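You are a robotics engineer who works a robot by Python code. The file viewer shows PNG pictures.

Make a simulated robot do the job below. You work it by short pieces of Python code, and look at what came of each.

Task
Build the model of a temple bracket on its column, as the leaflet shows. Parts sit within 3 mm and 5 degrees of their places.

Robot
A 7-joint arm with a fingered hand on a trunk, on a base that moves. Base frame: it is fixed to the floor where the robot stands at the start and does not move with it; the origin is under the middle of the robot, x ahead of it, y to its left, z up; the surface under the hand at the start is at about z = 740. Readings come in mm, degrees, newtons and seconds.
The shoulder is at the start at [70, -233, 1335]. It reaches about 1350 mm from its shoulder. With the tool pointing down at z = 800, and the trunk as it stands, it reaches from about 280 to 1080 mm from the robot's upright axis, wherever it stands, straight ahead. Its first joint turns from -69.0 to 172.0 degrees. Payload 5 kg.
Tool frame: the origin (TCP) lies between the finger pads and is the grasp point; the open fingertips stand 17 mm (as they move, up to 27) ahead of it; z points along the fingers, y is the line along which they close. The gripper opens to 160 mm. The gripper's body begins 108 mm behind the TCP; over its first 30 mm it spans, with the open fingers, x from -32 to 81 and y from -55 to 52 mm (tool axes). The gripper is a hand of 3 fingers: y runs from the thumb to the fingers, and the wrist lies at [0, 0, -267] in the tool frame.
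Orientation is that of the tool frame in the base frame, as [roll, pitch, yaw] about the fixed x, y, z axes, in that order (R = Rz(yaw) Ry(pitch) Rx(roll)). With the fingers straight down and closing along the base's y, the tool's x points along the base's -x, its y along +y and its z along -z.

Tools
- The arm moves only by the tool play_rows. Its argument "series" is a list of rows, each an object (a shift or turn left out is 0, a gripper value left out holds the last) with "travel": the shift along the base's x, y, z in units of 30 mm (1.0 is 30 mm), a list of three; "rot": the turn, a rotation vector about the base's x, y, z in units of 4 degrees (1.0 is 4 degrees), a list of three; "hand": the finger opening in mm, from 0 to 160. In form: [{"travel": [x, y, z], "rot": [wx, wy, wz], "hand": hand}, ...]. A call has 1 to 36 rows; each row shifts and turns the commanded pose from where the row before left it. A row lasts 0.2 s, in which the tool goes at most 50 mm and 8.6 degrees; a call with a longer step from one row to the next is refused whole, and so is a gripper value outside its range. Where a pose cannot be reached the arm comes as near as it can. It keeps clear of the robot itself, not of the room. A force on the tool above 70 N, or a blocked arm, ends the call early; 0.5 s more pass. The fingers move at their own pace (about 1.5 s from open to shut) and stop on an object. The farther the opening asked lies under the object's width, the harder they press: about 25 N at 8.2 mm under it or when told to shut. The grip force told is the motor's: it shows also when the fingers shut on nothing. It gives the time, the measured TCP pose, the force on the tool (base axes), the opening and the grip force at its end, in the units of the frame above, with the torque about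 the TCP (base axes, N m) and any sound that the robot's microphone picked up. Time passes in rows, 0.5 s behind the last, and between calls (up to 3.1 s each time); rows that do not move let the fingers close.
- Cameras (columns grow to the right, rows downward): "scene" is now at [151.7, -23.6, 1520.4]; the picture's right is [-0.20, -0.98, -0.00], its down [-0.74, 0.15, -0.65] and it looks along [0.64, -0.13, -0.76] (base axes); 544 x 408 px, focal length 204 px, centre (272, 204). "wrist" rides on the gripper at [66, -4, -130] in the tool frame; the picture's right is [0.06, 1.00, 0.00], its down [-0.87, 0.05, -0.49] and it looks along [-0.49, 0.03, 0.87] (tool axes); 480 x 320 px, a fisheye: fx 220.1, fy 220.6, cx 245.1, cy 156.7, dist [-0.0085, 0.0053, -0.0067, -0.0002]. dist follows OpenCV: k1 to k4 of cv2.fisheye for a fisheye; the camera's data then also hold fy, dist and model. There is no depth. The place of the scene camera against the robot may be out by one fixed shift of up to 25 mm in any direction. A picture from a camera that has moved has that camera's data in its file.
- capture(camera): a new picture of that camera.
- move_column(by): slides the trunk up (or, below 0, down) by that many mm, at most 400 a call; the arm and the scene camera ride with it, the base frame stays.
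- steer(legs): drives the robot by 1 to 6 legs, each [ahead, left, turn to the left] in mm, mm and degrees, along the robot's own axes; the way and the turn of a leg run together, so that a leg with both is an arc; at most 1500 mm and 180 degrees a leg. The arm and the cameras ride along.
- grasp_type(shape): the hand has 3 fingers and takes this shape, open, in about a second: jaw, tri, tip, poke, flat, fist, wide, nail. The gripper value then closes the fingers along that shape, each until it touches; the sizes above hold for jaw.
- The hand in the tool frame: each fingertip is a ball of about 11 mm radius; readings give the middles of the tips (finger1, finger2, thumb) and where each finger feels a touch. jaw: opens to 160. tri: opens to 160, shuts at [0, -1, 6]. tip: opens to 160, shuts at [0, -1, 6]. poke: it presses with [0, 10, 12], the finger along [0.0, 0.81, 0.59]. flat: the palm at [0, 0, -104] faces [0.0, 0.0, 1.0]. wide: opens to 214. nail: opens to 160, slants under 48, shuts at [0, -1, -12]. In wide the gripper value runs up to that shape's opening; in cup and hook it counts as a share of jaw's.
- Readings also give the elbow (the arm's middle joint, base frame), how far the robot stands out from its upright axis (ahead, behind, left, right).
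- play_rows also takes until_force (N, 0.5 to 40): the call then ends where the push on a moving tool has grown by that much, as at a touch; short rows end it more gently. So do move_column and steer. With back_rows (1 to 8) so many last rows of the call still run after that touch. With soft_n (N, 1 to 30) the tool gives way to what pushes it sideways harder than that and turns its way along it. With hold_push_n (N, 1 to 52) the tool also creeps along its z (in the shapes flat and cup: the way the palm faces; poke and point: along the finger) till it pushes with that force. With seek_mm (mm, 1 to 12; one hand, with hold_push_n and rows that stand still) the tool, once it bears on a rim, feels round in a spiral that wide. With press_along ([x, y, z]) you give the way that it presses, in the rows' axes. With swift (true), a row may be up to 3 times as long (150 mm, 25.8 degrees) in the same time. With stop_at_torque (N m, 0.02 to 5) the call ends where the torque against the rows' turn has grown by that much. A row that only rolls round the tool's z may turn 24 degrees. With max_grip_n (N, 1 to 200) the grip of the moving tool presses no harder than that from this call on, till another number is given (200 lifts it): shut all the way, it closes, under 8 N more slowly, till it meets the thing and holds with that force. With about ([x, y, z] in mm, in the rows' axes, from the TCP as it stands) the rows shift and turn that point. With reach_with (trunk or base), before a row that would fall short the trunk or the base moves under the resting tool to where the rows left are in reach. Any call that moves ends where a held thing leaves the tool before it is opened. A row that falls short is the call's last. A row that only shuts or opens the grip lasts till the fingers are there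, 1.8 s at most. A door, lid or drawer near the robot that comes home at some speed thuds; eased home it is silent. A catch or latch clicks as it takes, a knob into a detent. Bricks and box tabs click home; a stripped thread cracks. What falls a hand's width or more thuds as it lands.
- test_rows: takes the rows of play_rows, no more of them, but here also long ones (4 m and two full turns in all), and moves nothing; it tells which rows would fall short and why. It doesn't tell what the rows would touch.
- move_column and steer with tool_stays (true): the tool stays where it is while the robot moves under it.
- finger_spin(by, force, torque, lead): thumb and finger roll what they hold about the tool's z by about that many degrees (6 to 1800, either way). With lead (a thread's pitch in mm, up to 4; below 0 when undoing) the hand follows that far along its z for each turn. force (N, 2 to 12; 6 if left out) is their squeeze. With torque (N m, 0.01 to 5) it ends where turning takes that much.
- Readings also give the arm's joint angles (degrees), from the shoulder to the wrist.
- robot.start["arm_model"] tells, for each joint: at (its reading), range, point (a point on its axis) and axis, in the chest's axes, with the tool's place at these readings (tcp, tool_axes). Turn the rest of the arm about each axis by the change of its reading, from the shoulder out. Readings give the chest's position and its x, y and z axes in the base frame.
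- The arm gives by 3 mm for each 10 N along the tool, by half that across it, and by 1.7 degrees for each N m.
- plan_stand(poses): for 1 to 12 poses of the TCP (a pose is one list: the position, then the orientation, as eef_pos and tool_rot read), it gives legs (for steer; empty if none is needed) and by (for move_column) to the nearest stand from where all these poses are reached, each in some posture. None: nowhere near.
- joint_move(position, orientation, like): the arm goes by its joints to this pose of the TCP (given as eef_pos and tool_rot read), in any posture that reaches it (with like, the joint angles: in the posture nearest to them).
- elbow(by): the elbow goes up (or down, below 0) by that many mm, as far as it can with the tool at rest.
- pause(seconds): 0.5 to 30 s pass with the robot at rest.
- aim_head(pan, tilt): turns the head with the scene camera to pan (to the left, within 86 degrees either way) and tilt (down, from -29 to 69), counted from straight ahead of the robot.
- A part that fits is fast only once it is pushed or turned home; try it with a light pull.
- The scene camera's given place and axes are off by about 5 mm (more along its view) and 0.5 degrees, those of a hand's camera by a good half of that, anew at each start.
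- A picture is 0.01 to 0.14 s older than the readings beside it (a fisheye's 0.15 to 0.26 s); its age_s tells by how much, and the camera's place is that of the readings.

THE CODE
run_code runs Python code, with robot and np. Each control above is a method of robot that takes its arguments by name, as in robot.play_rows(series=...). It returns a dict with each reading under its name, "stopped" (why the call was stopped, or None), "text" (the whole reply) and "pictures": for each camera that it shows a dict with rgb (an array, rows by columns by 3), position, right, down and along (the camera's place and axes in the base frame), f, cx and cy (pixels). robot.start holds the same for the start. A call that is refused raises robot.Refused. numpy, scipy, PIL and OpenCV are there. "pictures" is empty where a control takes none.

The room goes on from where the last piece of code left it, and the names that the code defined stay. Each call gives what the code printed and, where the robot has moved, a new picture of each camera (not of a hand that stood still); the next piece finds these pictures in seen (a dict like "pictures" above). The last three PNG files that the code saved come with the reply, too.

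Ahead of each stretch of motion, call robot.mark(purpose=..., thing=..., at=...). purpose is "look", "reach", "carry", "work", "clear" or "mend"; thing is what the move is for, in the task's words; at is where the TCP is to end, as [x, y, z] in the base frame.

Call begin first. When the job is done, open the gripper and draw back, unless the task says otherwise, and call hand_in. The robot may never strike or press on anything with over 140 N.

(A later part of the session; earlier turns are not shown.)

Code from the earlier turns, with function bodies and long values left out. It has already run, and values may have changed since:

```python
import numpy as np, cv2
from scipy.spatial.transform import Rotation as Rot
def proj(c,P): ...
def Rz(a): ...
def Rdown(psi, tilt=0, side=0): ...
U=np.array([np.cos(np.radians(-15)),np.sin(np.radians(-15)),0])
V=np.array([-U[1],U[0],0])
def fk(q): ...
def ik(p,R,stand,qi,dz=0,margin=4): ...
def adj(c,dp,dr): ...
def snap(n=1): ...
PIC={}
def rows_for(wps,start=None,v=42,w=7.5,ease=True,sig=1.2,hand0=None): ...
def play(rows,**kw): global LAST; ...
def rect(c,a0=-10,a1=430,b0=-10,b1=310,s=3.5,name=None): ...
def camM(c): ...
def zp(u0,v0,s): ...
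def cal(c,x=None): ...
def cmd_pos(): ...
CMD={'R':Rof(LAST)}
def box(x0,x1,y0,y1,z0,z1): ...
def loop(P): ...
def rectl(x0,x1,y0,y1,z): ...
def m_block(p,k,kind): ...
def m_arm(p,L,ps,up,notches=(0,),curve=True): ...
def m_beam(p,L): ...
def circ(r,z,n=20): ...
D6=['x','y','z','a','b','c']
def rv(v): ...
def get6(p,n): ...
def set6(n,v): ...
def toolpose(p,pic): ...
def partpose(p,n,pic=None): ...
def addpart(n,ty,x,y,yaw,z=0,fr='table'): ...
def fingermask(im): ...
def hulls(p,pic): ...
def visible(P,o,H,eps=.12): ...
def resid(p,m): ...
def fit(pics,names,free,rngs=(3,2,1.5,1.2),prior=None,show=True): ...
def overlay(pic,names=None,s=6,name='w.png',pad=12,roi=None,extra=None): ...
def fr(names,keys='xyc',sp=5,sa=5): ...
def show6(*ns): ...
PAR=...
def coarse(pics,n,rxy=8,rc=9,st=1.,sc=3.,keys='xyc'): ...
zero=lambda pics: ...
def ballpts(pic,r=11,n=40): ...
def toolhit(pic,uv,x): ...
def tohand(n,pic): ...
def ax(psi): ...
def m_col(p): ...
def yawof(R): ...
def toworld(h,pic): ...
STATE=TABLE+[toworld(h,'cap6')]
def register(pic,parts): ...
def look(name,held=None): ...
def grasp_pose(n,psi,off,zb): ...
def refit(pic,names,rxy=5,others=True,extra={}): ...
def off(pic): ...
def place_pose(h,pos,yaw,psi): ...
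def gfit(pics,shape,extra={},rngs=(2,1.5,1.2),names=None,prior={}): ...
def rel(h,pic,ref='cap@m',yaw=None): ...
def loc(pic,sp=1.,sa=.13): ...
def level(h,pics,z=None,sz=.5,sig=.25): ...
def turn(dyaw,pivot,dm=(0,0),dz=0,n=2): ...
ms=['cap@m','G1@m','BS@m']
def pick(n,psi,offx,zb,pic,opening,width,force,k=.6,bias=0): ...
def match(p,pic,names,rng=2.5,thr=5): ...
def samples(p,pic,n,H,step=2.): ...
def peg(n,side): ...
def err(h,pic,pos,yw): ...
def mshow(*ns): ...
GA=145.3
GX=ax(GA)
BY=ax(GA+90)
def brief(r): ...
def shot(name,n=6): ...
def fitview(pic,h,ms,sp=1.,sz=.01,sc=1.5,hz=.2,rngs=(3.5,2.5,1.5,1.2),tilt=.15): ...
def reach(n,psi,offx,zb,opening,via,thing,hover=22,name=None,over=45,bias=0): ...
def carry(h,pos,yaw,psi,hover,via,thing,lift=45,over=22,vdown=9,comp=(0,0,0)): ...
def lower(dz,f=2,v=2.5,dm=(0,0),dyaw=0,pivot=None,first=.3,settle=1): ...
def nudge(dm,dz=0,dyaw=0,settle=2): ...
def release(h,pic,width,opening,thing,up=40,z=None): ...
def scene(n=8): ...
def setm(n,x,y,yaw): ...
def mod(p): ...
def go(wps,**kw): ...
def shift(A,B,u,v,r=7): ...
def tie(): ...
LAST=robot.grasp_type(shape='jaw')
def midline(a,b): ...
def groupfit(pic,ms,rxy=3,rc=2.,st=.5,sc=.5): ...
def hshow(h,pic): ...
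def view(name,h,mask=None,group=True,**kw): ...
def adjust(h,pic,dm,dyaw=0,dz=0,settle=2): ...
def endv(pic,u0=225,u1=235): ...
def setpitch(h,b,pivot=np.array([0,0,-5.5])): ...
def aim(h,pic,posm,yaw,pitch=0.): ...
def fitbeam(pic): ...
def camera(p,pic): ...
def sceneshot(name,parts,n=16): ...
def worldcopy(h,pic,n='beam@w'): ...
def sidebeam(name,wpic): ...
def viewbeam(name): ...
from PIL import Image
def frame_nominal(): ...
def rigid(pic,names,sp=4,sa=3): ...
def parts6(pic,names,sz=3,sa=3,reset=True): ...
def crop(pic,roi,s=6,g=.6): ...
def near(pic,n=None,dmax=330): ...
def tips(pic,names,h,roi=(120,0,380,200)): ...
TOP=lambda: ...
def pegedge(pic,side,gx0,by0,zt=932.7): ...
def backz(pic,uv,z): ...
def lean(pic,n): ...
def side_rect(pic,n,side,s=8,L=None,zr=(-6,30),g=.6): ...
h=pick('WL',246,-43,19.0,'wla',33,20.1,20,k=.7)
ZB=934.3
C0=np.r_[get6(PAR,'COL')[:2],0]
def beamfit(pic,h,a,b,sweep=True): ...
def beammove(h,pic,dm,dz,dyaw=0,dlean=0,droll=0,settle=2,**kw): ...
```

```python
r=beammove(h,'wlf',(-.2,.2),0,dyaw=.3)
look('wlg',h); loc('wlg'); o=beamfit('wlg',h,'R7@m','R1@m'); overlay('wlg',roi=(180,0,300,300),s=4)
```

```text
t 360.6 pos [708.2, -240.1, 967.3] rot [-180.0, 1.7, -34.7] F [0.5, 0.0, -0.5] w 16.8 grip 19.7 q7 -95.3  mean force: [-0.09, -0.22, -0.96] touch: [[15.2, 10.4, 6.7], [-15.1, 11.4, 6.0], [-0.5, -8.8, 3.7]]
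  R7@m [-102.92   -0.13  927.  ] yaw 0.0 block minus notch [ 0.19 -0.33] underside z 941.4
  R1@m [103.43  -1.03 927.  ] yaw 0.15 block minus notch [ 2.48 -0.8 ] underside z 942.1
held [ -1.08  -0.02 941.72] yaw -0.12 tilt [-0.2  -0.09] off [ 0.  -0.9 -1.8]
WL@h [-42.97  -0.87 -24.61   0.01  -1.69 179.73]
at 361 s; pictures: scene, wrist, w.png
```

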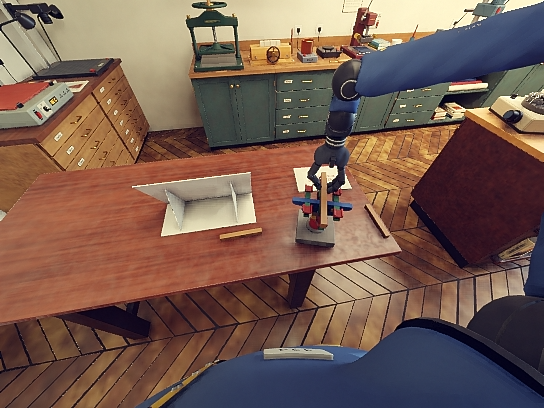

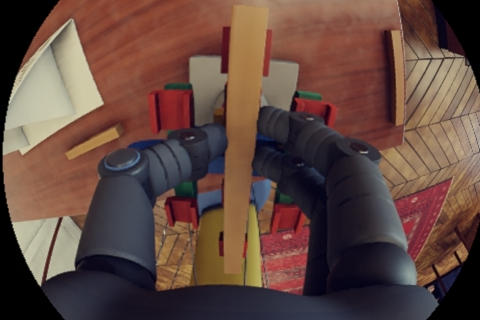

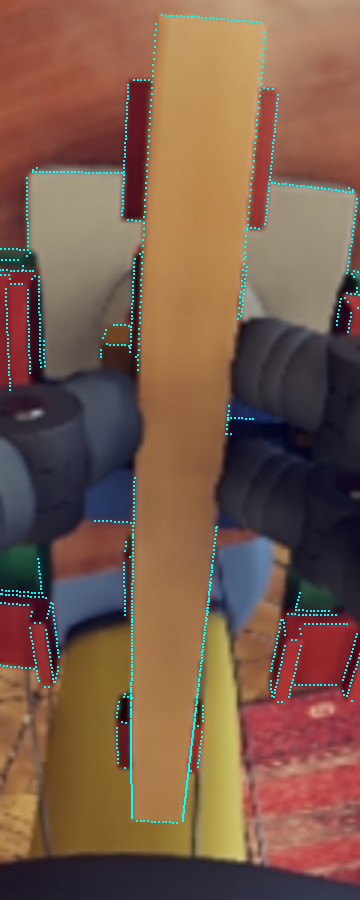

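```python
r=lower(7.5,1.8,1.5,dm=(0,-.3),first=0.7,settle=2)
look('wlh',h); loc('wlh'); o=beamfit('wlh',h,'R7@m','R1@m'); overlay('wlh',roi=(180,0,300,300),s=4)
```

```text
t 362.6 pos [708.6, -239.5, 961.3] rot [-180.0, 1.7, -34.6] F [-0.1, -0.1, -0.2] w 16.8 grip 19.8 q7 -95.4 stopped in row 7: the force on the tool changed by as much a touch: [[15.0, 11.2, 6.0], [-15.5, 10.8, 5.9], [-0.3, -8.2, 4.5]]
   cmd now [ 707.6 -239.6  960.4]
  R7@m [-103.4    -0.29  927.  ] yaw 0.33 block minus notch [ 0.42 -0.28] underside z 934.4
  R1@m [103.25  -0.62 927.  ] yaw -0.12 block minus notch [ 3.02 -0.41] underside z 936.8
held [ -1.79  -0.11 935.61] yaw -0.06 tilt [-0.69 -0.21] off [-0.6 -1.3 -1.5]
WL@h [-43.09  -0.87 -24.69   0.01  -1.05 179.79]
at 363 s; pictures: scene, wrist, w.png
```

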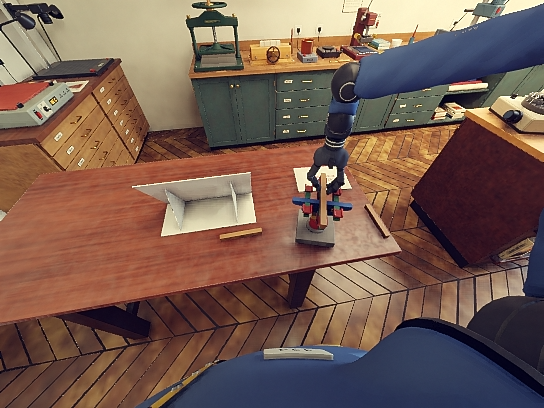

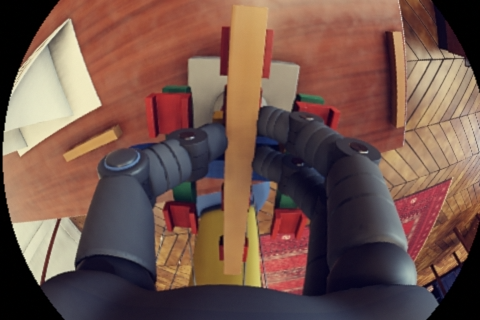

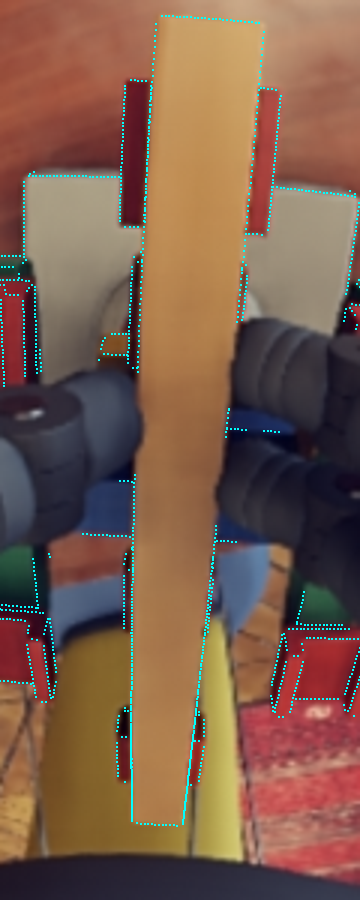

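```python
r=nudge((.9,-.1),0.1)
look('wli',h); loc('wli'); o=beamfit('wli',h,'R7@m','R1@m'); overlay('wli',roi=(180,0,300,300),s=4)
```

```text
t 363.2 pos [707.0, -238.6, 961.2] rot [-180.0, 1.7, -34.7] F [-0.2, 0.3, 0.3] w 16.8 grip 20.2 q7 -95.3  mean force: [-0.15, -0.5, 0.39] touch: [[15.3, 11.0, 6.1], [-15.4, 10.4, 6.2], [0.4, -9.1, 4.8]]
  R7@m [-103.37   -0.38  927.  ] yaw 0.4 block minus notch [-0.38 -0.27] underside z 934.3
  R1@m [103.21  -0.57 927.  ] yaw -0.33 block minus notch [ 2.16 -0.36] underside z 936.7
held [ -0.97  -0.16 935.52] yaw -0.03 tilt [-0.69 -0.18] off [-0.8 -1.2 -1.6]
WL@h [-43.19  -0.86 -24.77   0.01  -1.06 179.79]
at 363 s; pictures: scene, wrist, w.png
```

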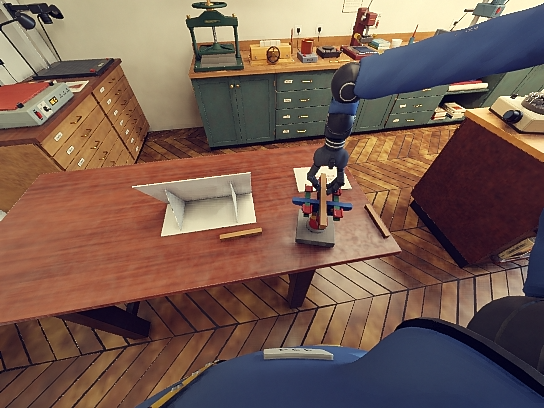

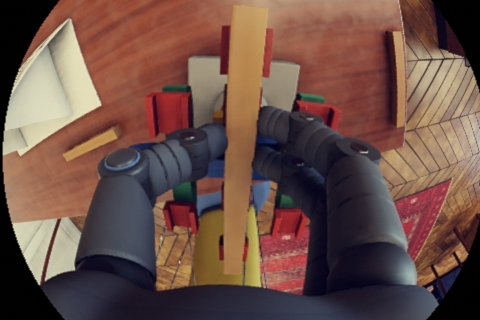

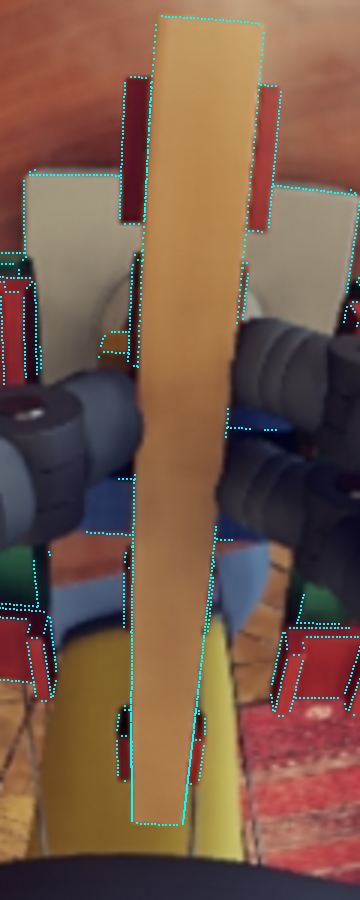

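```python
robot.mark(purpose="clear",thing="long wooden beam",at=(CMD['p']+[0,0,40]).round().tolist())
play([{'hand':16},{'hand':21},{'hand':27},{'travel':[0,0,0]}])
look('wlj',h); loc('wlj'); o=beamfit('wlj',h,'R7@m','R1@m'); overlay('wlj',roi=(180,0,300,300),s=4)
```

```text
t 364.6 pos [706.8, -238.6, 961.0] rot [-180.0, 1.7, -34.6] F [0.1, 0.4, 0.4] w 26.7 grip 0.1 q7 -95.3  mean force: [0.2, -0.21, 0.46]
  R7@m [-103.24   -0.36  927.  ] yaw 0.4 block minus notch [-0.86 -0.03] underside z 934.2
  R1@m [103.33  -0.56 927.  ] yaw -0.42 block minus notch [1.66 0.14] underside z 936.5
held [ -0.36  -0.51 935.35] yaw -0.1 tilt [-0.63 -0.2 ] off [-0.1 -1.2 -1.8]
WL@h [-43.08  -0.43 -24.69   0.01  -1.14 179.69]
at 365 s; pictures: scene, wrist, w.png
```

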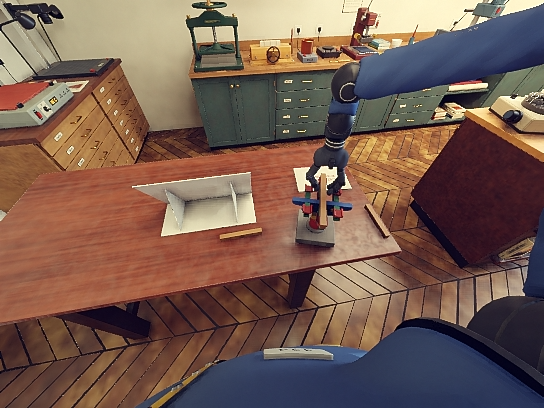

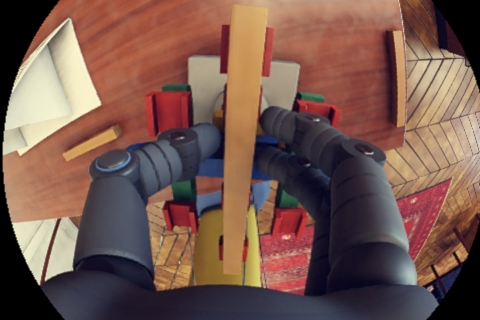

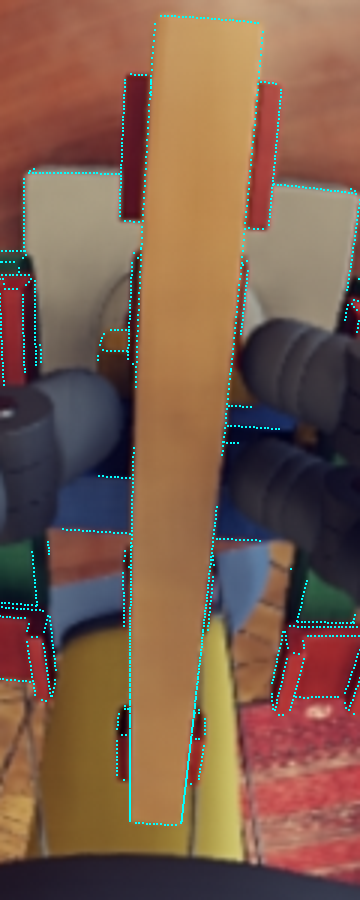

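```python
SAVE=dict(PAR)
def nominal(dz=0.9):
    for n,(x,y) in {'R1@m':(102.03,0),'R7@m':(-102.03,0),'R2@m':(54.25,-54.4),'R5@m':(-54.25,-54.4),'R3@m':(54.25,54.4),'R8@m':(-54.25,54.4)}.items():
        setm(n,x-.2,y-.3,(PAR[n+'.c']-GA+45)%90-45); PAR[n+'.z']=927+dz
    for n,(x,y) in {'LG@m':(0,0),'G2@m':(0,-54.4),'G3@m':(0,54.4),'BL@m':(0,0)}.items():
        setm(n,x-.2,y-.3,0); PAR[n+'.z']=901.8+dz+.7
BLK=['R1@m','R7@m','R2@m','R5@m','R3@m','R8@m']
for pic in ['wlj','wli','wlg','wle']:
  for dz in (0.5,1.5):
    PAR.update(SAVE); nominal(dz)
    ns=sorted(set(near(pic,dmax=520))|{h}|set(BLK))
    fit([pic],[n for n in ns if n!=h],fr([pic],D6,3,.8),rngs=(4,3,2,1.5,1.2),show=False)
    fit([pic],ns,{**fr([pic],D6,3,.8),**fr(BLK,'xyc',.25,.7),**fr([h],'xyc',2,2),h+'.b':3,h+'.a':.15,h+'.z':1.0},rngs=(3,2,1.5,1.2),show=False)
    print(pic,dz,'cam',get6(PAR,pic).round(2),[mod(partpose(PAR,n)[0])[0].round(2) for n in BLK]); hshow(h,pic)
PAR.update(SAVE)
```

```text
wlj 0.5 cam [ 0.74  0.96 -1.56 -0.02  0.07  0.07] [np.float64(101.87), np.float64(-102.6), np.float64(54.14), np.float64(-54.63), np.float64(54.25), np.float64(-54.17)]
held [ -0.15  -0.56 935.72] yaw -0.06 tilt [-0.49 -0.17] off [ 0.2 -1.2 -1.4]
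wlj 1.5 cam [ 0.68  0.95 -0.86  0.03  0.01  0.05] [np.float64(101.87), np.float64(-102.62), np.float64(54.03), np.float64(-54.65), np.float64(54.22), np.float64(-54.18)]
held [ -0.12  -0.56 936.42] yaw -0.07 tilt [-0.48 -0.1 ] off [ 0.3 -1.2 -0.7]
wli 0.5 cam [ 1.2   0.75 -1.42 -0.05  0.05  0.08] [np.float64(101.87), np.float64(-102.65), np.float64(54.1), np.float64(-54.57), np.float64(54.27), np.float64(-54.16)]
held [ -0.7   -0.25 935.83] yaw 0.06 tilt [-0.5 -0.2] off [-0.4 -1.4 -1.1]
wli 1.5 cam [ 1.14  0.72 -0.67  0.02  0.    0.06] [np.float64(101.87), np.float64(-102.67), np.float64(54.03), np.float64(-54.59), np.float64(54.26), np.float64(-54.17)]
held [ -0.66  -0.23 936.62] yaw 0.03 tilt [-0.47 -0.12] off [-0.4 -1.3 -0.3]
wlg 0.5 cam [ 0.67  1.43 -1.14  0.1  -0.02 -0.06] [np.float64(101.88), np.float64(-102.41), np.float64(53.91), np.float64(-54.65), np.float64(54.2), np.float64(-54.25)]
held [ -0.76  -0.11 941.97] yaw -0.14 tilt [0.01 0.  ] off [ 0.4 -0.9 -1.3]
wlg 1.5 cam [ 0.61  1.34 -0.36  0.17 -0.08 -0.08] [np.float64(101.87), np.float64(-102.43), np.float64(53.84), np.float64(-54.67), np.float64(54.19), np.float64(-54.27)]
held [ -0.76  -0.05 942.73] yaw -0.16 tilt [0.02 0.1 ] off [ 0.4 -0.8 -0.5]
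wle 0.5 cam [ 0.75  0.5  -0.88 -0.09  0.18  0.22] [np.float64(101.86), np.float64(-102.44), np.float64(53.86), np.float64(-54.7), np.float64(54.19), np.float64(-54.25)]
held [ -0.79  -0.24 948.  ] yaw -0.31 tilt [0.09 0.25] off [ 0.2 -0.8 -1.3]
wle 1.5 cam [ 0.71  0.49 -0.03 -0.03  0.1   0.21] [np.float64(101.85), np.float64(-102.43), np.float64(53.82), np.float64(-54.7), np.float64(54.19), np.float64(-54.26)]
held [ -0.77  -0.26 948.8 ] yaw -0.33 tilt [0.1  0.34] off [ 0.2 -0.8 -0.4]
at 365 s; pictures: none, as the robot has not moved
```

```python
PAR.update(SAVE)
set6(h,np.array([-43.84,-0.41,-23.65,0.0,-0.24,179.65]))
print(get6(PAR,'wlb').round(2)); hshow(h,'wlb')
for z0 in (1.0,.01):
    set6(h,np.array([-43.84,-0.41,-23.65,0.0,-0.24,179.65]))
    fit(['wlb'],[h],{**fr([h],'xyc',2,2),h+'.b':3,h+'.a':.15,h+'.z':z0},rngs=(3,2,1.5,1.2)); show6(h)
PAR.update(SAVE)
for z0 in (1.0,.01):
    set6(h,np.array([-43.2,-0.41,-24.3,0.0,-1.1,179.65]))
    fit(['wlj'],[h],{**fr([h],'xyc',2,2),h+'.b':3,h+'.a':.15,h+'.z':z0},rngs=(3,2,1.5,1.2)); show6(h)
PAR.update(SAVE)
Image.fromarray(np.vstack([np.hstack([crop(p_,(215,0,285,30),5,1) for p_ in ['wlb','wlg','wlh','wlj']]),np.hstack([crop(p_,(200,220,270,290),5,.8) for p_ in ['wlb','wlg','wlh','wlj']])])).save('c.png')
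```

```text
[-0.6   0.04 -0.8  -0.06 -0.02 -0.1 ]
held [ 184.51 -361.57  740.94] yaw 10.52 tilt [-0.23 -0.05] off [ 0.9 -0.9 -1.1]
fit n 247 med|r| 0.17
WL@h [-43.85  -0.5  -23.44   0.    -0.2  179.65]
fit n 246 med|r| 0.17
WL@h [-43.83  -0.5  -23.65   0.    -0.12 179.64]
fit n 269 med|r| 0.18
WL@h [-43.09  -0.43 -24.61  -0.    -1.16 179.69]
fit n 269 med|r| 0.18
WL@h [-43.12  -0.43 -24.3    0.    -1.22 179.69]
at 365 s; pictures: c.png
```

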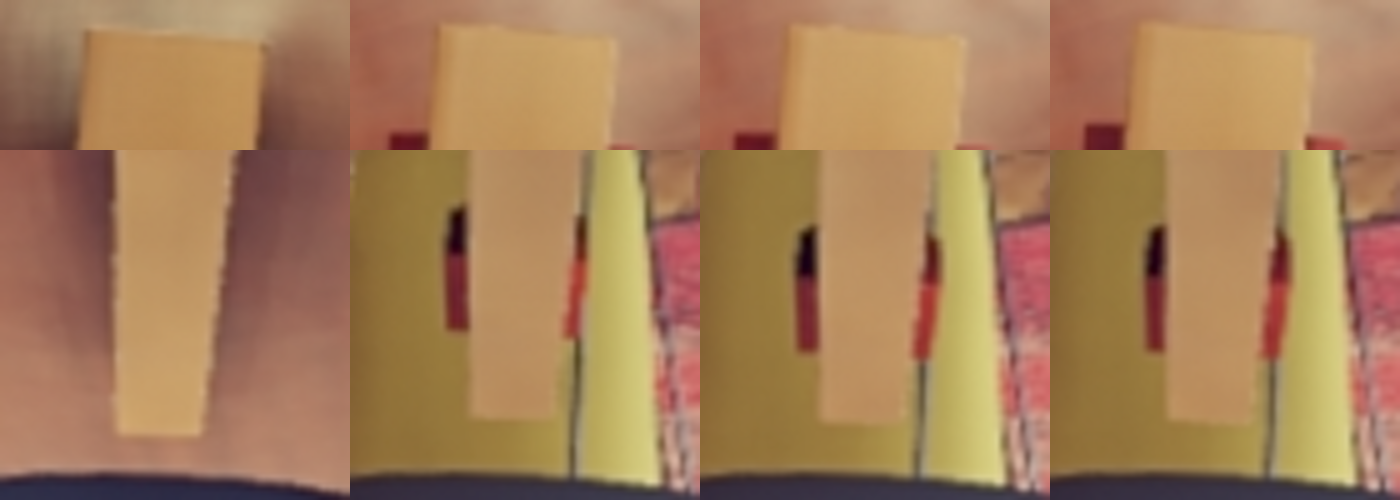

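```python
PAR.update(SAVE)
n=toworld(h,'wlj'); STATE.append(n); ms.append(n); show6(n)
tip=backz('wla',(80,97.5),745); tip2=backz('wlb',(69,129),745); uv_=lambda p:np.array([p@U,p@V,p[2]]).round(1)
print(uv_(tip),uv_(tip2))
def planeview(pic,v,s=3):
    c=camera(PAR,pic); us=np.arange(740,940,1/s); zs=np.arange(1020,730,-1/s); A,Z=np.meshgrid(us,zs)
    P=A[...,None]*U+v*V+Z[...,None]*np.array([0,0,1.]); uv=proj(c,P).astype(np.float32)
    im=cv2.remap(PIC[pic]['rgb'],uv[...,0],uv[...,1],cv2.INTER_CUBIC)
    for u in range(760,940,20): cv2.line(im,(int((u-740)*s),0),(int((u-740)*s),im.shape[0]),(0,200,255),1); cv2.putText(im,str(u),(int((u-740)*s)+2,14),0,.4,(0,255,255))
    for z in range(740,1020,40): cv2.line(im,(0,int((1020-z)*s)),(im.shape[1],int((1020-z)*s)),(0,200,255),1); cv2.putText(im,str(z),(2,int((1020-z)*s)-2),0,.4,(0,255,255))
    return im
v0=(tip@V+tip2@V)/2
Image.fromarray(np.hstack([planeview(p_,v0) for p_ in ['wlc','r7c']])).save('c.png')
t=partpose(PAR,'W1')[0]; print(uv_(t))
```

```text
WL@m [ 671.21 -213.72  935.35    0.      0.    145.2 ]
[802.4 301.8 745. ] [803.4 303.5 745. ]
[731.  290.9 740.9]
at 365 s; pictures: c.png
```

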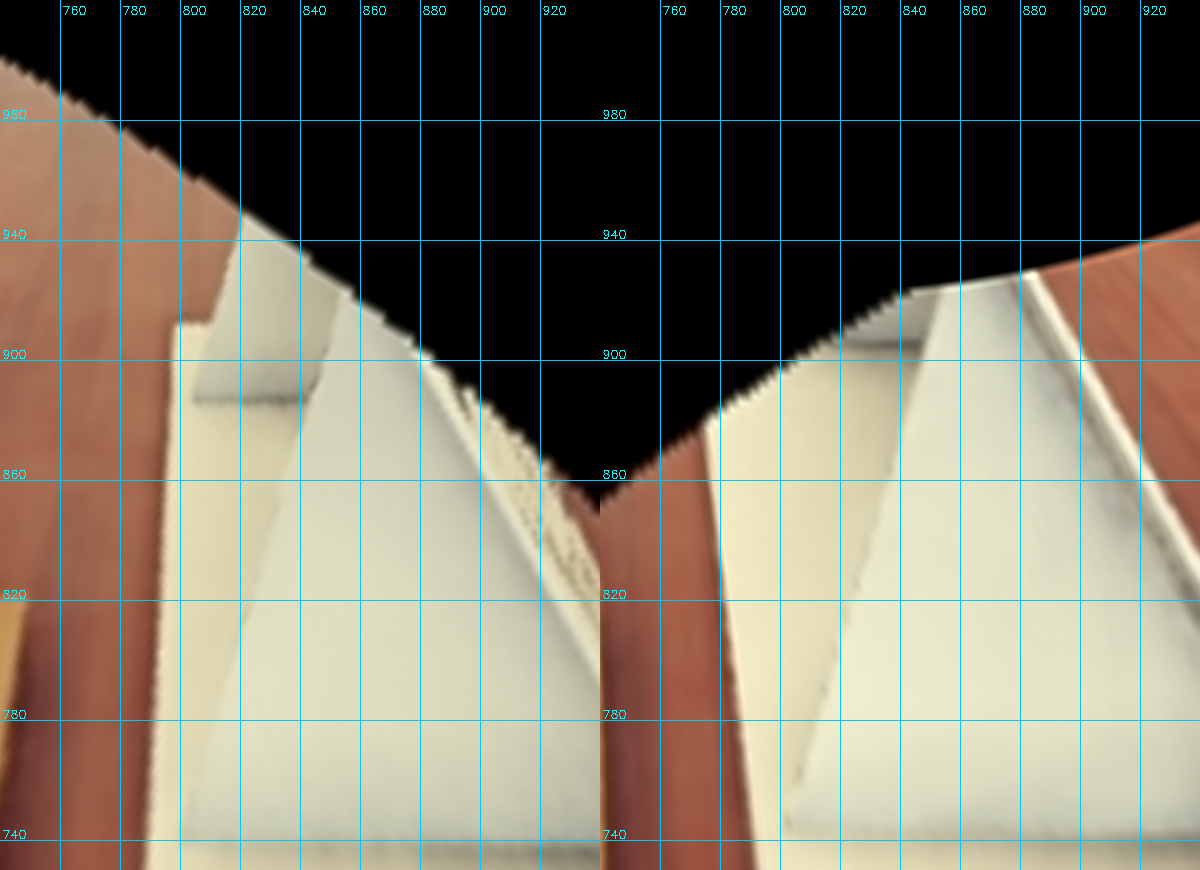

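```python
p=CMD['p']
pic=reach('W1',256,-9,19.0,31,[(p+[0,0,34],None,27,14),(np.array([738,-110,1010.]),Rdown(298),31),(np.array([768,55,910.]),Rdown(262),31)],'short wooden beam',hover=24)
if pic: overlay(pic,roi=(0,0,480,320),s=2); show6('W1')
```

```text
t 368.5 pos [779.1, 84.3, 789.2] rot [179.4, 0.2, -104.4] F [0.1, -0.2, 1.5] w 30.4 grip 0.1 q7 -1.3 
fit n 219 med|r| 0.20
W1 refit by [ 1.57 -0.77  0.    0.    0.    0.08] off [ 0.48  0.94 -0.41] [ 0.25  0.48 -0.43]
W1 [782.96  91.04   0.     0.     0.    76.29]
at 369 s; pictures: scene, wrist, w.png
```

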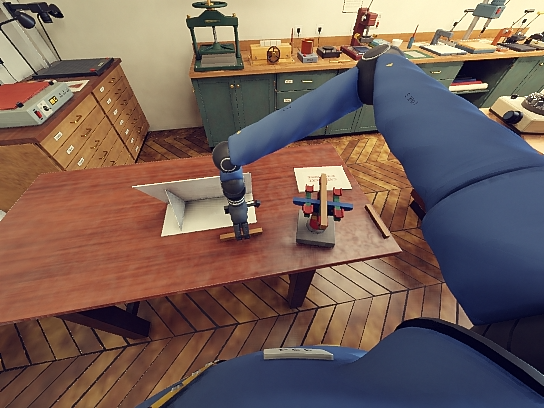

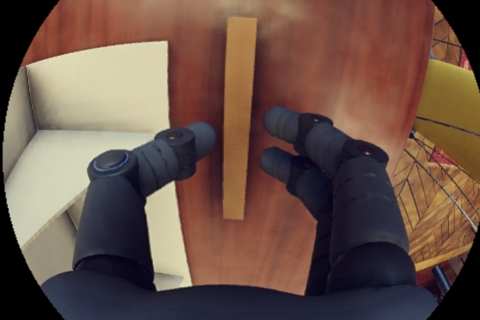

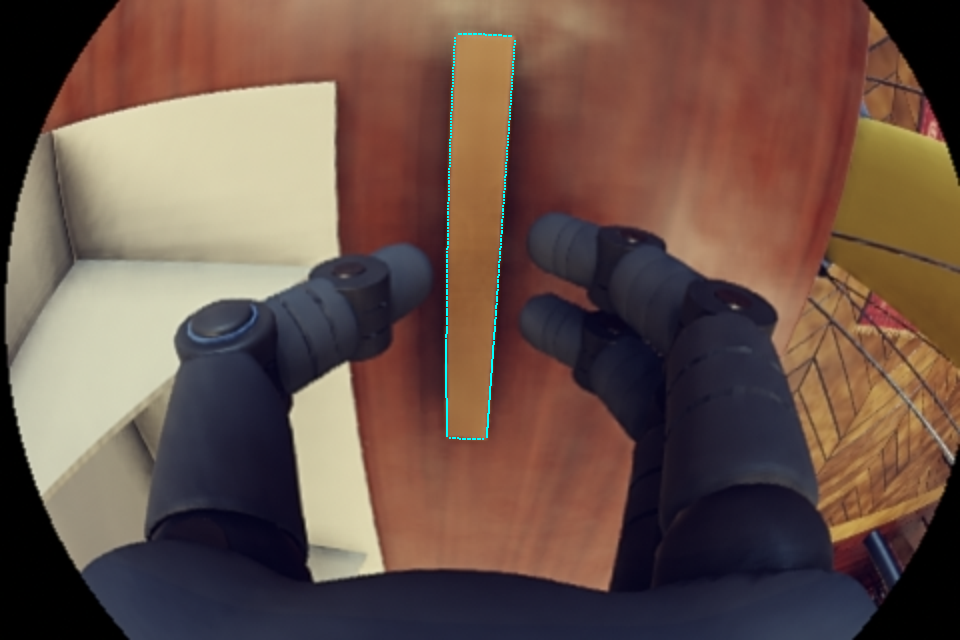

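```python
h=pick('W1',256,-8,19.0,'w1a',31,20.1,20,k=.7)
d=get6(PAR,h)
if 15<LAST['width']<19 and abs(d[0]+8)<2.5 and abs((d[5]+90)%180-90)<3:
    pos=C0+Rz(GA)@np.array([-.6,-54.9,ZB]); yw=GA-.25
    r=carry(h,pos,yw,325,15.8,[(np.array([768,50,900.]),Rdown(262),None),(np.array([742,-60,1018.]),Rdown(300),None),(np.array([714,-155,1018.]),Rdown(323),None)],'short wooden beam',over=30,comp=Rz(GA)@np.array([0,1.1,0]))
    if r and not r['stopped']:
        look('w1c',h); loc('w1c'); o=beamfit('w1c',h,'R5@m','R2@m'); overlay('w1c',roi=(150,0,390,280),s=4)
```

```text
t 369.9 pos [781.0, 83.5, 766.2] rot [179.4, 0.1, -103.7] F [0.3, 0.1, 0.7] w 30.4 grip 0.0 q7 -3.2 
t 371.4 pos [779.9, 83.3, 766.4] rot [179.4, 0.1, -103.7] F [0.0, 0.4, -0.1] w 20.7 grip 19.6 q7 -3.1  mean force: [0.16, 0.1, 0.11] touch: [[15.0, 10.3, 4.9], [-15.1, 11.2, 4.7], [-0.2, -8.7, 4.3]]
moved by grip [-1.64  0.36  0.    0.    0.    0.42] off [ 0.1  0.6 -1. ]
W1@h [  -8.09   -0.68  -24.06    0.62    0.05 -179.68]
at 371 s; pictures: scene, wrist
```

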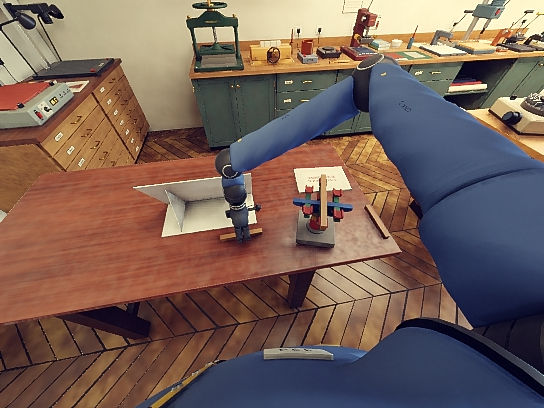

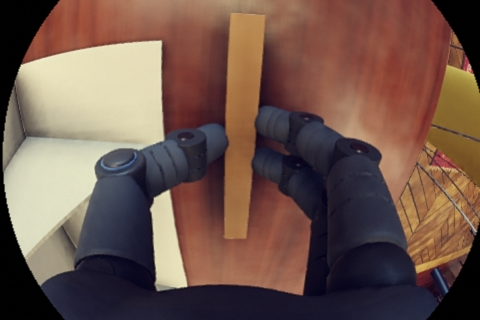

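```python
pos=C0+Rz(GA)@np.array([-.6,-54.9,ZB]); yw=GA-.25
r=carry(h,pos,yw,325,15.8,[(np.array([768,50,900.]),Rdown(262),None),(np.array([742,-60,1018.]),Rdown(300),None),(np.array([714,-155,1018.]),Rdown(323),None)],'short wooden beam',over=30,comp=Rz(GA)@np.array([0,1.1,0]))
if r and not r['stopped']:
    look('w1c',h); loc('w1c'); o=beamfit('w1c',h,'R5@m','R2@m'); overlay('w1c',roi=(150,0,390,280),s=4)
```

```text
t 375.9 pos [708.4, -172.8, 974.0] rot [179.5, 0.3, -35.6] F [0.0, 0.3, -0.7] w 19.7 grip 20.0 q7 -85.2  touch: [[15.2, 9.5, 5.4], [-15.2, 9.8, 4.7], [-0.4, -10.8, 4.2]]
  R5@m [-55.13 -53.78 927.  ] yaw -0.22 block minus notch [0.15 1.08] underside z 948.1
  R2@m [ 54.12 -55.03 927.  ] yaw 0.45 block minus notch [0.6  0.97] underside z 947.5
held [ -0.88 -55.43 947.79] yaw -0.6 tilt [ 0.29 -0.03] off [-0.2 -1.5 -1.8]
W1@h [  -7.96   -0.33  -24.63    0.62   -0.42 -179.76]
at 376 s; pictures: scene, wrist, w.png
```

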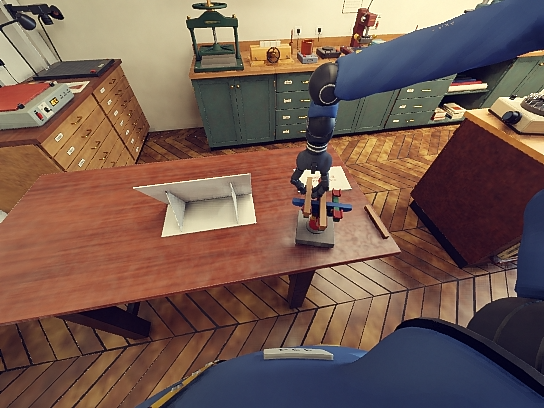

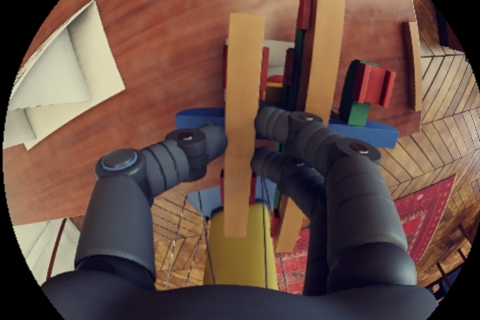

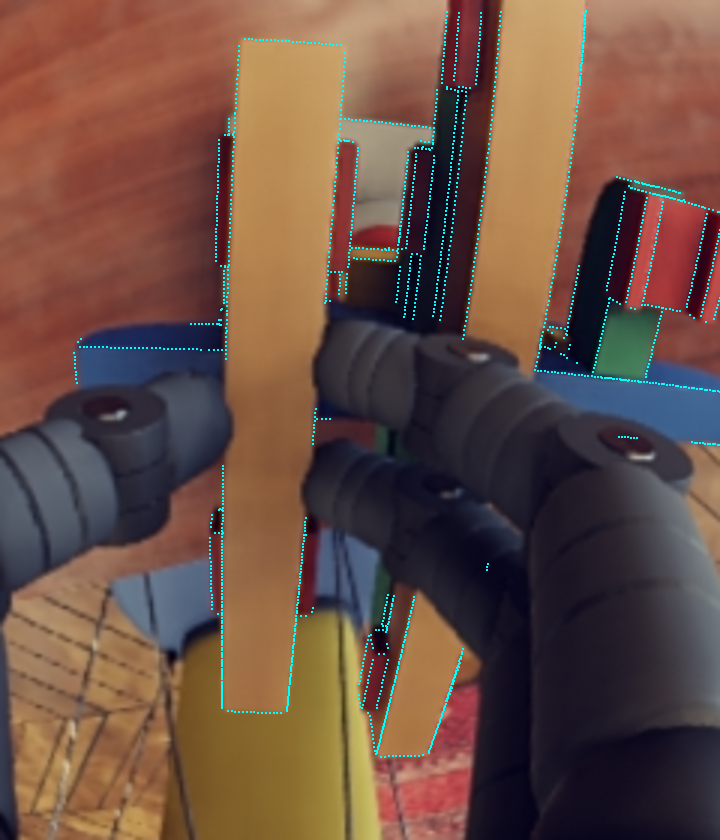

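```python
mshow('WL@m','R1@m','R7@m')
S2=dict(PAR)
fit(['w1c'],['WL@m','R1@m','R7@m'],{**fr(['R1@m','R7@m'],'xyc',.4,.5),**fr(['WL@m'],'xyc',.5,.25),'WL@m.z':3,'WL@m.b':2},rngs=(3,2,1.5,1.2))
t,R=partpose(PAR,'WL@m'); d=R[:,0]*np.sign(R[:,0]@GX); print(mod(t-102*d).round(2),mod(t+102*d).round(2)); mshow('R7@m','R1@m')
PAR.update(S2)
def sideview(pic,by,s=8,gr=(-135,135),zr=(915,970),g=.6):
    c=camera(PAR,pic); A,Z=np.meshgrid(np.arange(*gr,1/s),np.arange(zr[1],zr[0],-1/s))
    P=C0+A[...,None]*GX+by*BY+Z[...,None]*np.array([0,0,1.]); uv=proj(c,P).astype(np.float32)
    im=cv2.remap(PIC[pic]['rgb'],uv[...,0],uv[...,1],cv2.INTER_CUBIC); im=((im/255.)**g*255).astype(np.uint8)
    for z in range(zr[0]+5,zr[1],5):
        cv2.line(im,(0,int((zr[1]-z)*s)),(12,int((zr[1]-z)*s)),(0,255,255),1); cv2.putText(im,str(z),(14,int((zr[1]-z)*s)+4),0,.4,(0,255,255))
    return im
Image.fromarray(np.hstack([sideview('w1c',-10.5,gr=(-110,-50)),sideview('w1c',-10.5,gr=(55,140))])).save('c.png')
Image.fromarray(crop('w1c',(260,180,320,265),12,.7)).save('d.png')
```

```text
WL@m [ -0.01  -0.59 935.35] yaw -0.12 | R1@m [103.16  -0.55 927.  ] yaw -0.49 | R7@m [-103.43   -0.51  927.  ] yaw 0.06 | 
fit n 304 med|r| 0.18
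[-101.86   -0.48  935.58] [102.14  -0.86 935.49]
R7@m [-103.49   -0.51  927.  ] yaw -0.06 | R1@m [103.07  -0.56 927.  ] yaw -0.53 |
at 376 s; pictures: c.png, d.png
```

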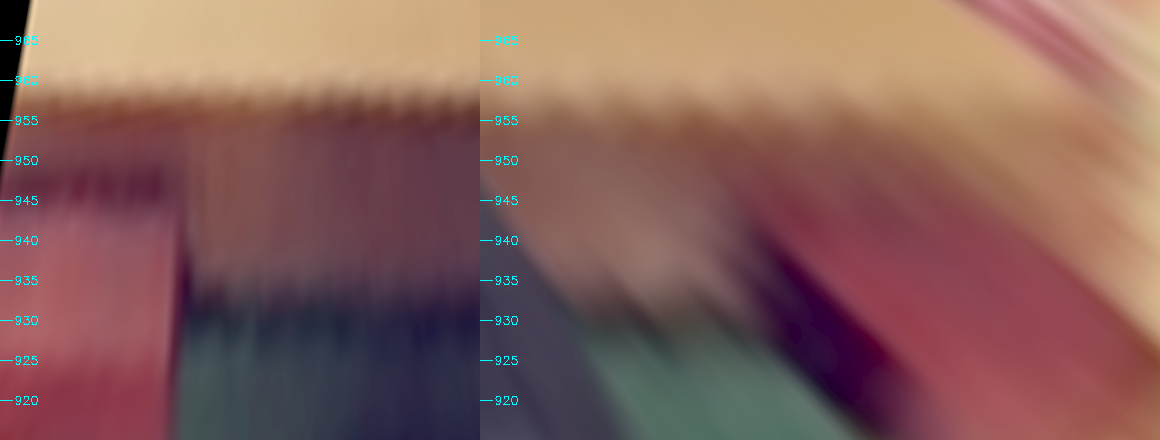

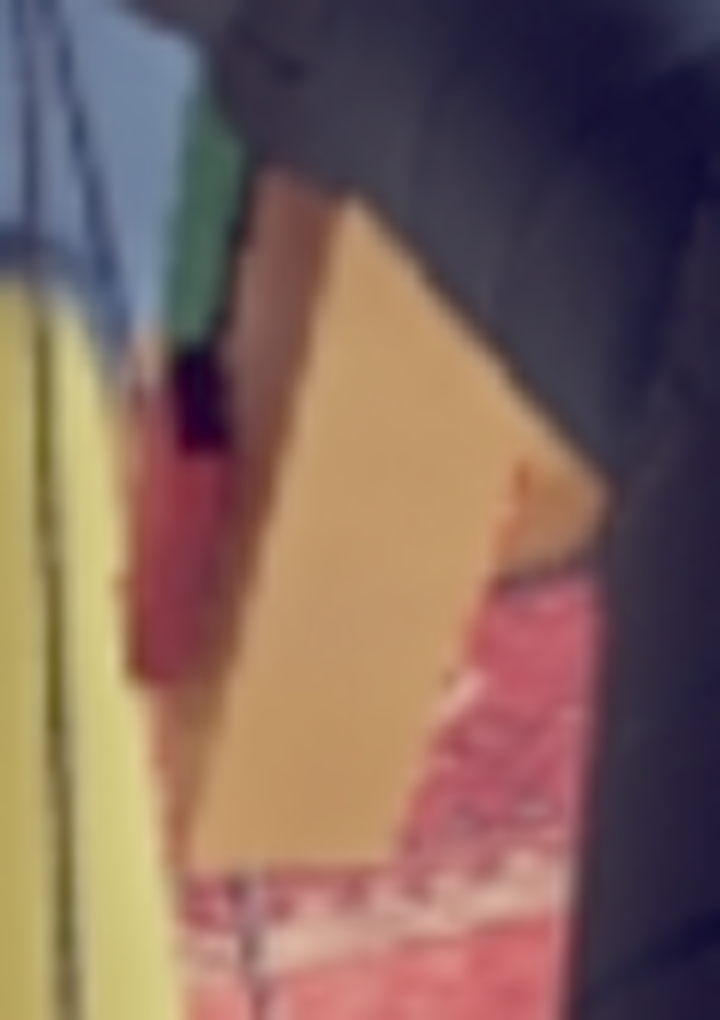

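```python
r=beammove(h,'w1c',(.2,.95),-.3,dyaw=0.1,dlean=-.1)
look('w1d',h); loc('w1d'); o=beamfit('w1d',h,'R5@m','R2@m'); overlay('w1d',roi=(190,0,310,250),s=5)
```

```text
t 376.9 pos [707.6, -175.9, 973.2] rot [179.5, 0.3, -35.6] F [-0.1, 0.0, -1.2] w 19.7 grip 20.4 q7 -85.3  mean force: [0.33, -0.27, -0.73] touch: [[14.9, 10.3, 5.6], [-14.4, 10.2, 4.7], [0.3, -10.4, 3.5]]
  R5@m [-55.05 -53.93 927.  ] yaw -0.29 block minus notch [-1.03  0.24] underside z 948.2
  R2@m [ 53.94 -55.02 927.  ] yaw 0.32 block minus notch [-0.83  0.71] underside z 947.9
held [  0.38 -54.94 948.04] yaw -0.82 tilt [0.13 0.03] off [ 0.8 -1.9 -1.2]
W1@h [  -7.97   -0.34  -24.65    0.62   -0.45 -179.76]
at 377 s; pictures: scene, wrist, w.png
```

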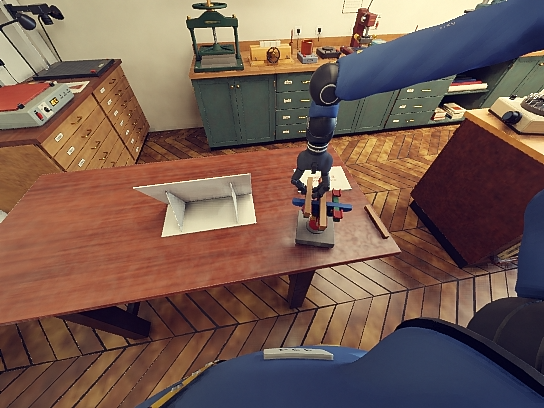

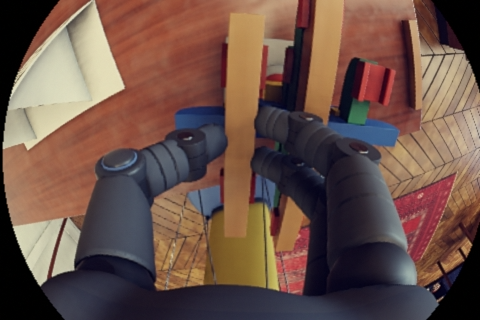

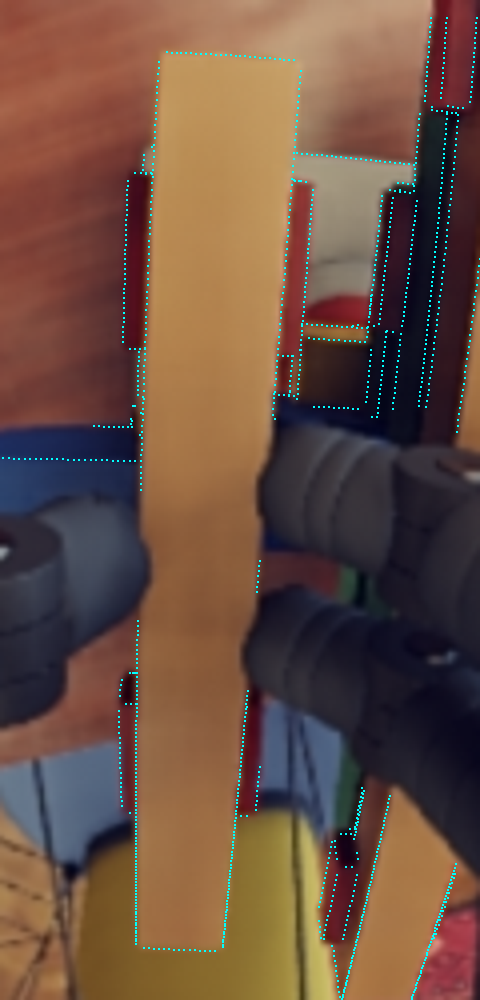

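```python
r=beammove(h,'w1d',(-.75,.6),-1.5,dyaw=0.25)
look('w1e',h); loc('w1e'); o=beamfit('w1e',h,'R5@m','R2@m')
if max(abs(o[0][1]),abs(o[1][1]))<.35 and abs(o[0][0])<.6:
    r=lower(6.0,1.6,1.5,dm=(o[0][0]*.6,.15+(o[0][1]+o[1][1])/3),first=0.5,settle=2)
    look('w1f',h); loc('w1f'); o=beamfit('w1f',h,'R5@m','R2@m'); overlay('w1f',roi=(190,0,310,250),s=5)
```

```text
t 377.7 pos [707.9, -176.2, 972.1] rot [179.6, 0.3, -35.3] F [0.3, 0.1, -0.6] w 19.7 grip 19.8 q7 -85.9  mean force: [0.26, 0.36, -0.94] touch: [[15.1, 10.4, 4.6], [-15.0, 10.7, 5.2], [-0.2, -9.8, 4.0]]
  R5@m [-54.94 -54.02 927.  ] yaw -0.23 block minus notch [-0.21 -0.22] underside z 946.6
  R2@m [ 53.86 -54.81 927.  ] yaw 0.38 block minus notch [-0.21 -0.36] underside z 946.6
held [ -0.33 -54.13 946.61] yaw -0.34 tilt [ 0.01 -0.02] off [ 0.8 -1.8 -1.2]
W1@h [  -7.98   -0.34  -24.57    0.62   -0.45 -179.76]
at 378 s; pictures: scene, wrist
```

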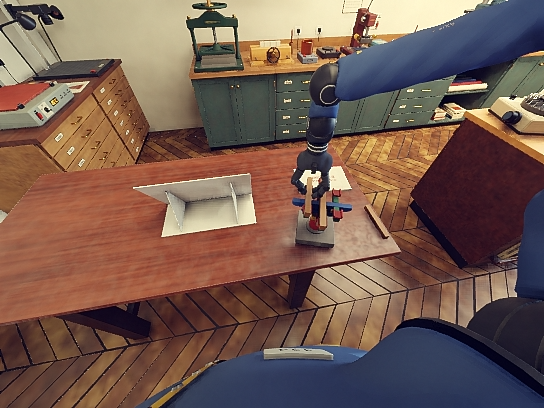

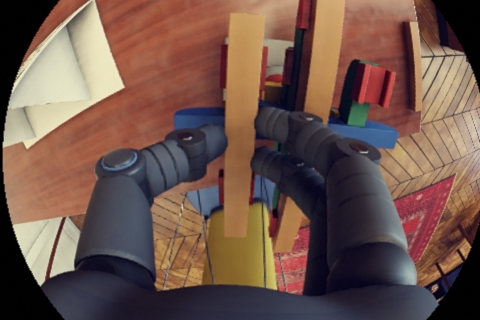

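```python
r=lower(7.0,1.6,1.5,dm=(-.1,0),first=0.5,settle=2)
look('w1f',h); loc('w1f'); o=beamfit('w1f',h,'R5@m','R2@m'); overlay('w1f',roi=(190,0,310,250),s=5)
```

```text
t 379.5 pos [709.2, -177.1, 965.3] rot [179.6, 0.4, -35.3] F [-0.1, 0.5, -0.7] w 19.7 grip 19.8 q7 -86.1  mean force: [-0.3, 0.24, -0.33] touch: [[14.9, 10.1, 5.2], [-15.9, 9.8, 5.1], [0.3, -9.1, 3.5]]
  R5@m [-54.88 -54.32 927.  ] yaw -0.19 block minus notch [ 1.12 -1.12] underside z 937.5
  R2@m [ 53.48 -54.62 927.  ] yaw 0.45 block minus notch [ 0.69 -0.78] underside z 938.7
held [ -1.6  -53.52 938.13] yaw -0.34 tilt [-0.63 -0.02] off [-0.6 -1.2 -2.4]
W1@h [  -8.16   -0.38  -24.92    0.62    0.12 -179.8 ]
at 380 s; pictures: scene, wrist, w.png
```

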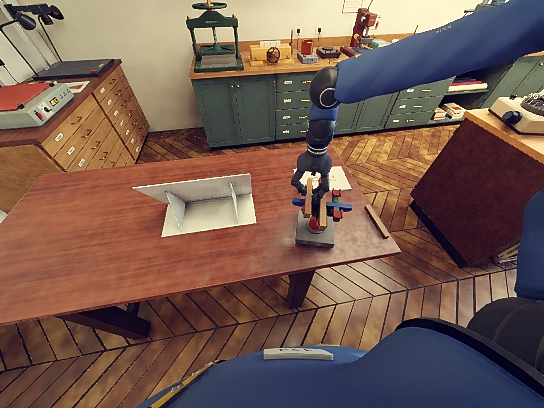

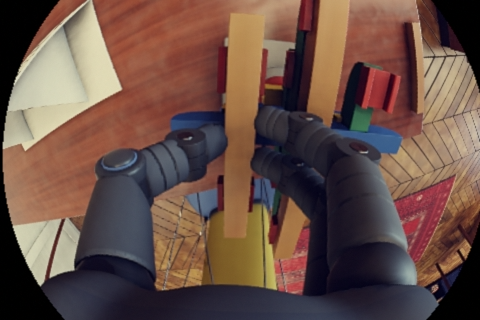

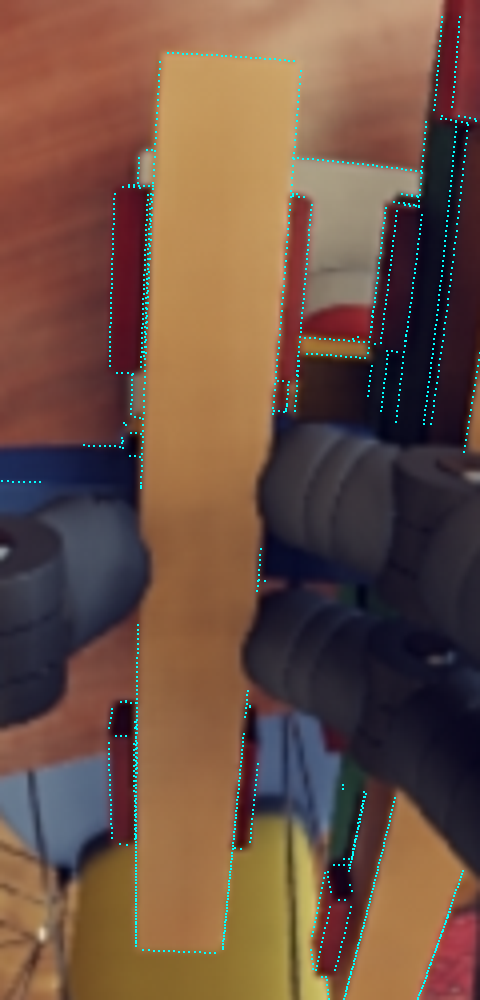

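```python
r=lower(4.5,1.8,1.2,dm=(1.0,-.55),first=-.3,settle=2)
look('w1g',h); loc('w1g'); o=beamfit('w1g',h,'R5@m','R2@m'); overlay('w1g',roi=(190,0,310,250),s=5)
```

```text
t 381.1 pos [708.7, -175.8, 962.4] rot [179.5, 0.4, -35.3] F [-0.8, -0.4, 0.2] w 19.7 grip 20.2 q7 -85.9  mean force: [-0.07, -0.12, 0.06] touch: [[15.1, 10.1, 5.0], [-15.1, 9.8, 5.4], [-0.1, -10.4, 3.7]]
  R5@m [-54.6  -54.72 927.  ] yaw -0.13 block minus notch [ 0.05 -0.74] underside z 933.9
  R2@m [ 53.38 -54.85 927.  ] yaw 0.15 block minus notch [-0.76 -0.31] underside z 934.8
held [ -0.26 -54.26 934.31] yaw -0.29 tilt [-0.47 -0.08] off [-0.1 -1.4 -1.7]
W1@h [  -8.04   -0.36  -24.89    0.63   -0.02 -179.75]
at 381 s; pictures: scene, wrist, w.png
```

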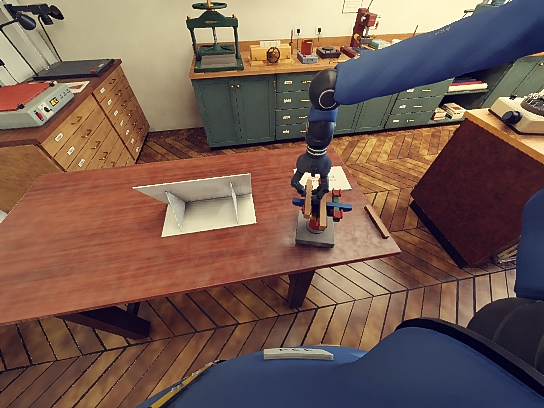

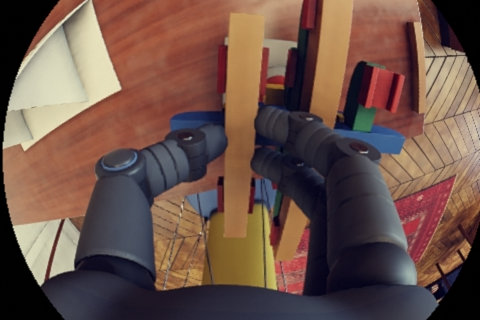

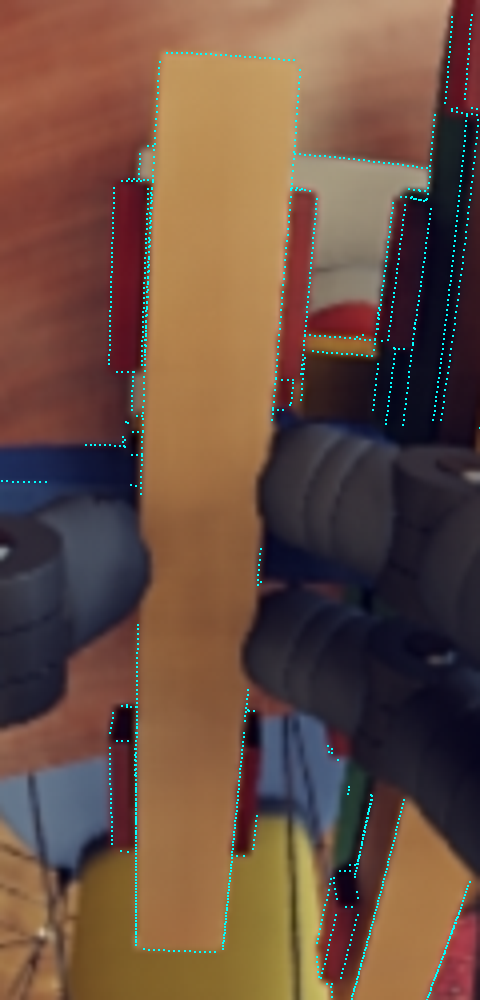

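```python
n=release(h,'w1g',20.1,26.5,'short wooden beam'); show6(n)
look('w1h'); loc('w1h')
p=CMD['p']
pic=reach('W2',345,-8,19.0,31,[(p+[0,0,34],None,26.5,14),(np.array([668,-290,1012.]),Rdown(331),31),(np.array([612,-460,960.]),Rdown(342),31)],'short wooden beam',hover=24)
if pic: overlay(pic,roi=(0,0,480,320),s=2); show6('W2')
```

```text
t 382.8 pos [709.1, -173.4, 960.9] rot [179.6, 0.3, -35.3] F [0.6, 0.0, -0.1] w 23.9 grip 0.0 q7 -86.0  mean force: [0.18, 0.0, 0.21]
W1@m [ 701.72 -169.48  934.31    0.      0.    145.01]
t 386.8 pos [594.3, -492.9, 788.8] rot [179.5, 0.4, -15.7] F [-0.3, 0.2, 0.0] w 31.4 grip 0.1 q7 -148.9 
fit n 217 med|r| 0.18
W2 refit by [-1.29 -0.68  0.    0.    0.    0.15] off [ 0.19 -0.19  0.37] [-0.18  0.54 -0.68]
W2 [ 584.71 -490.46    0.      0.      0.    -14.79]
at 387 s; pictures: scene, wrist, w.png
```

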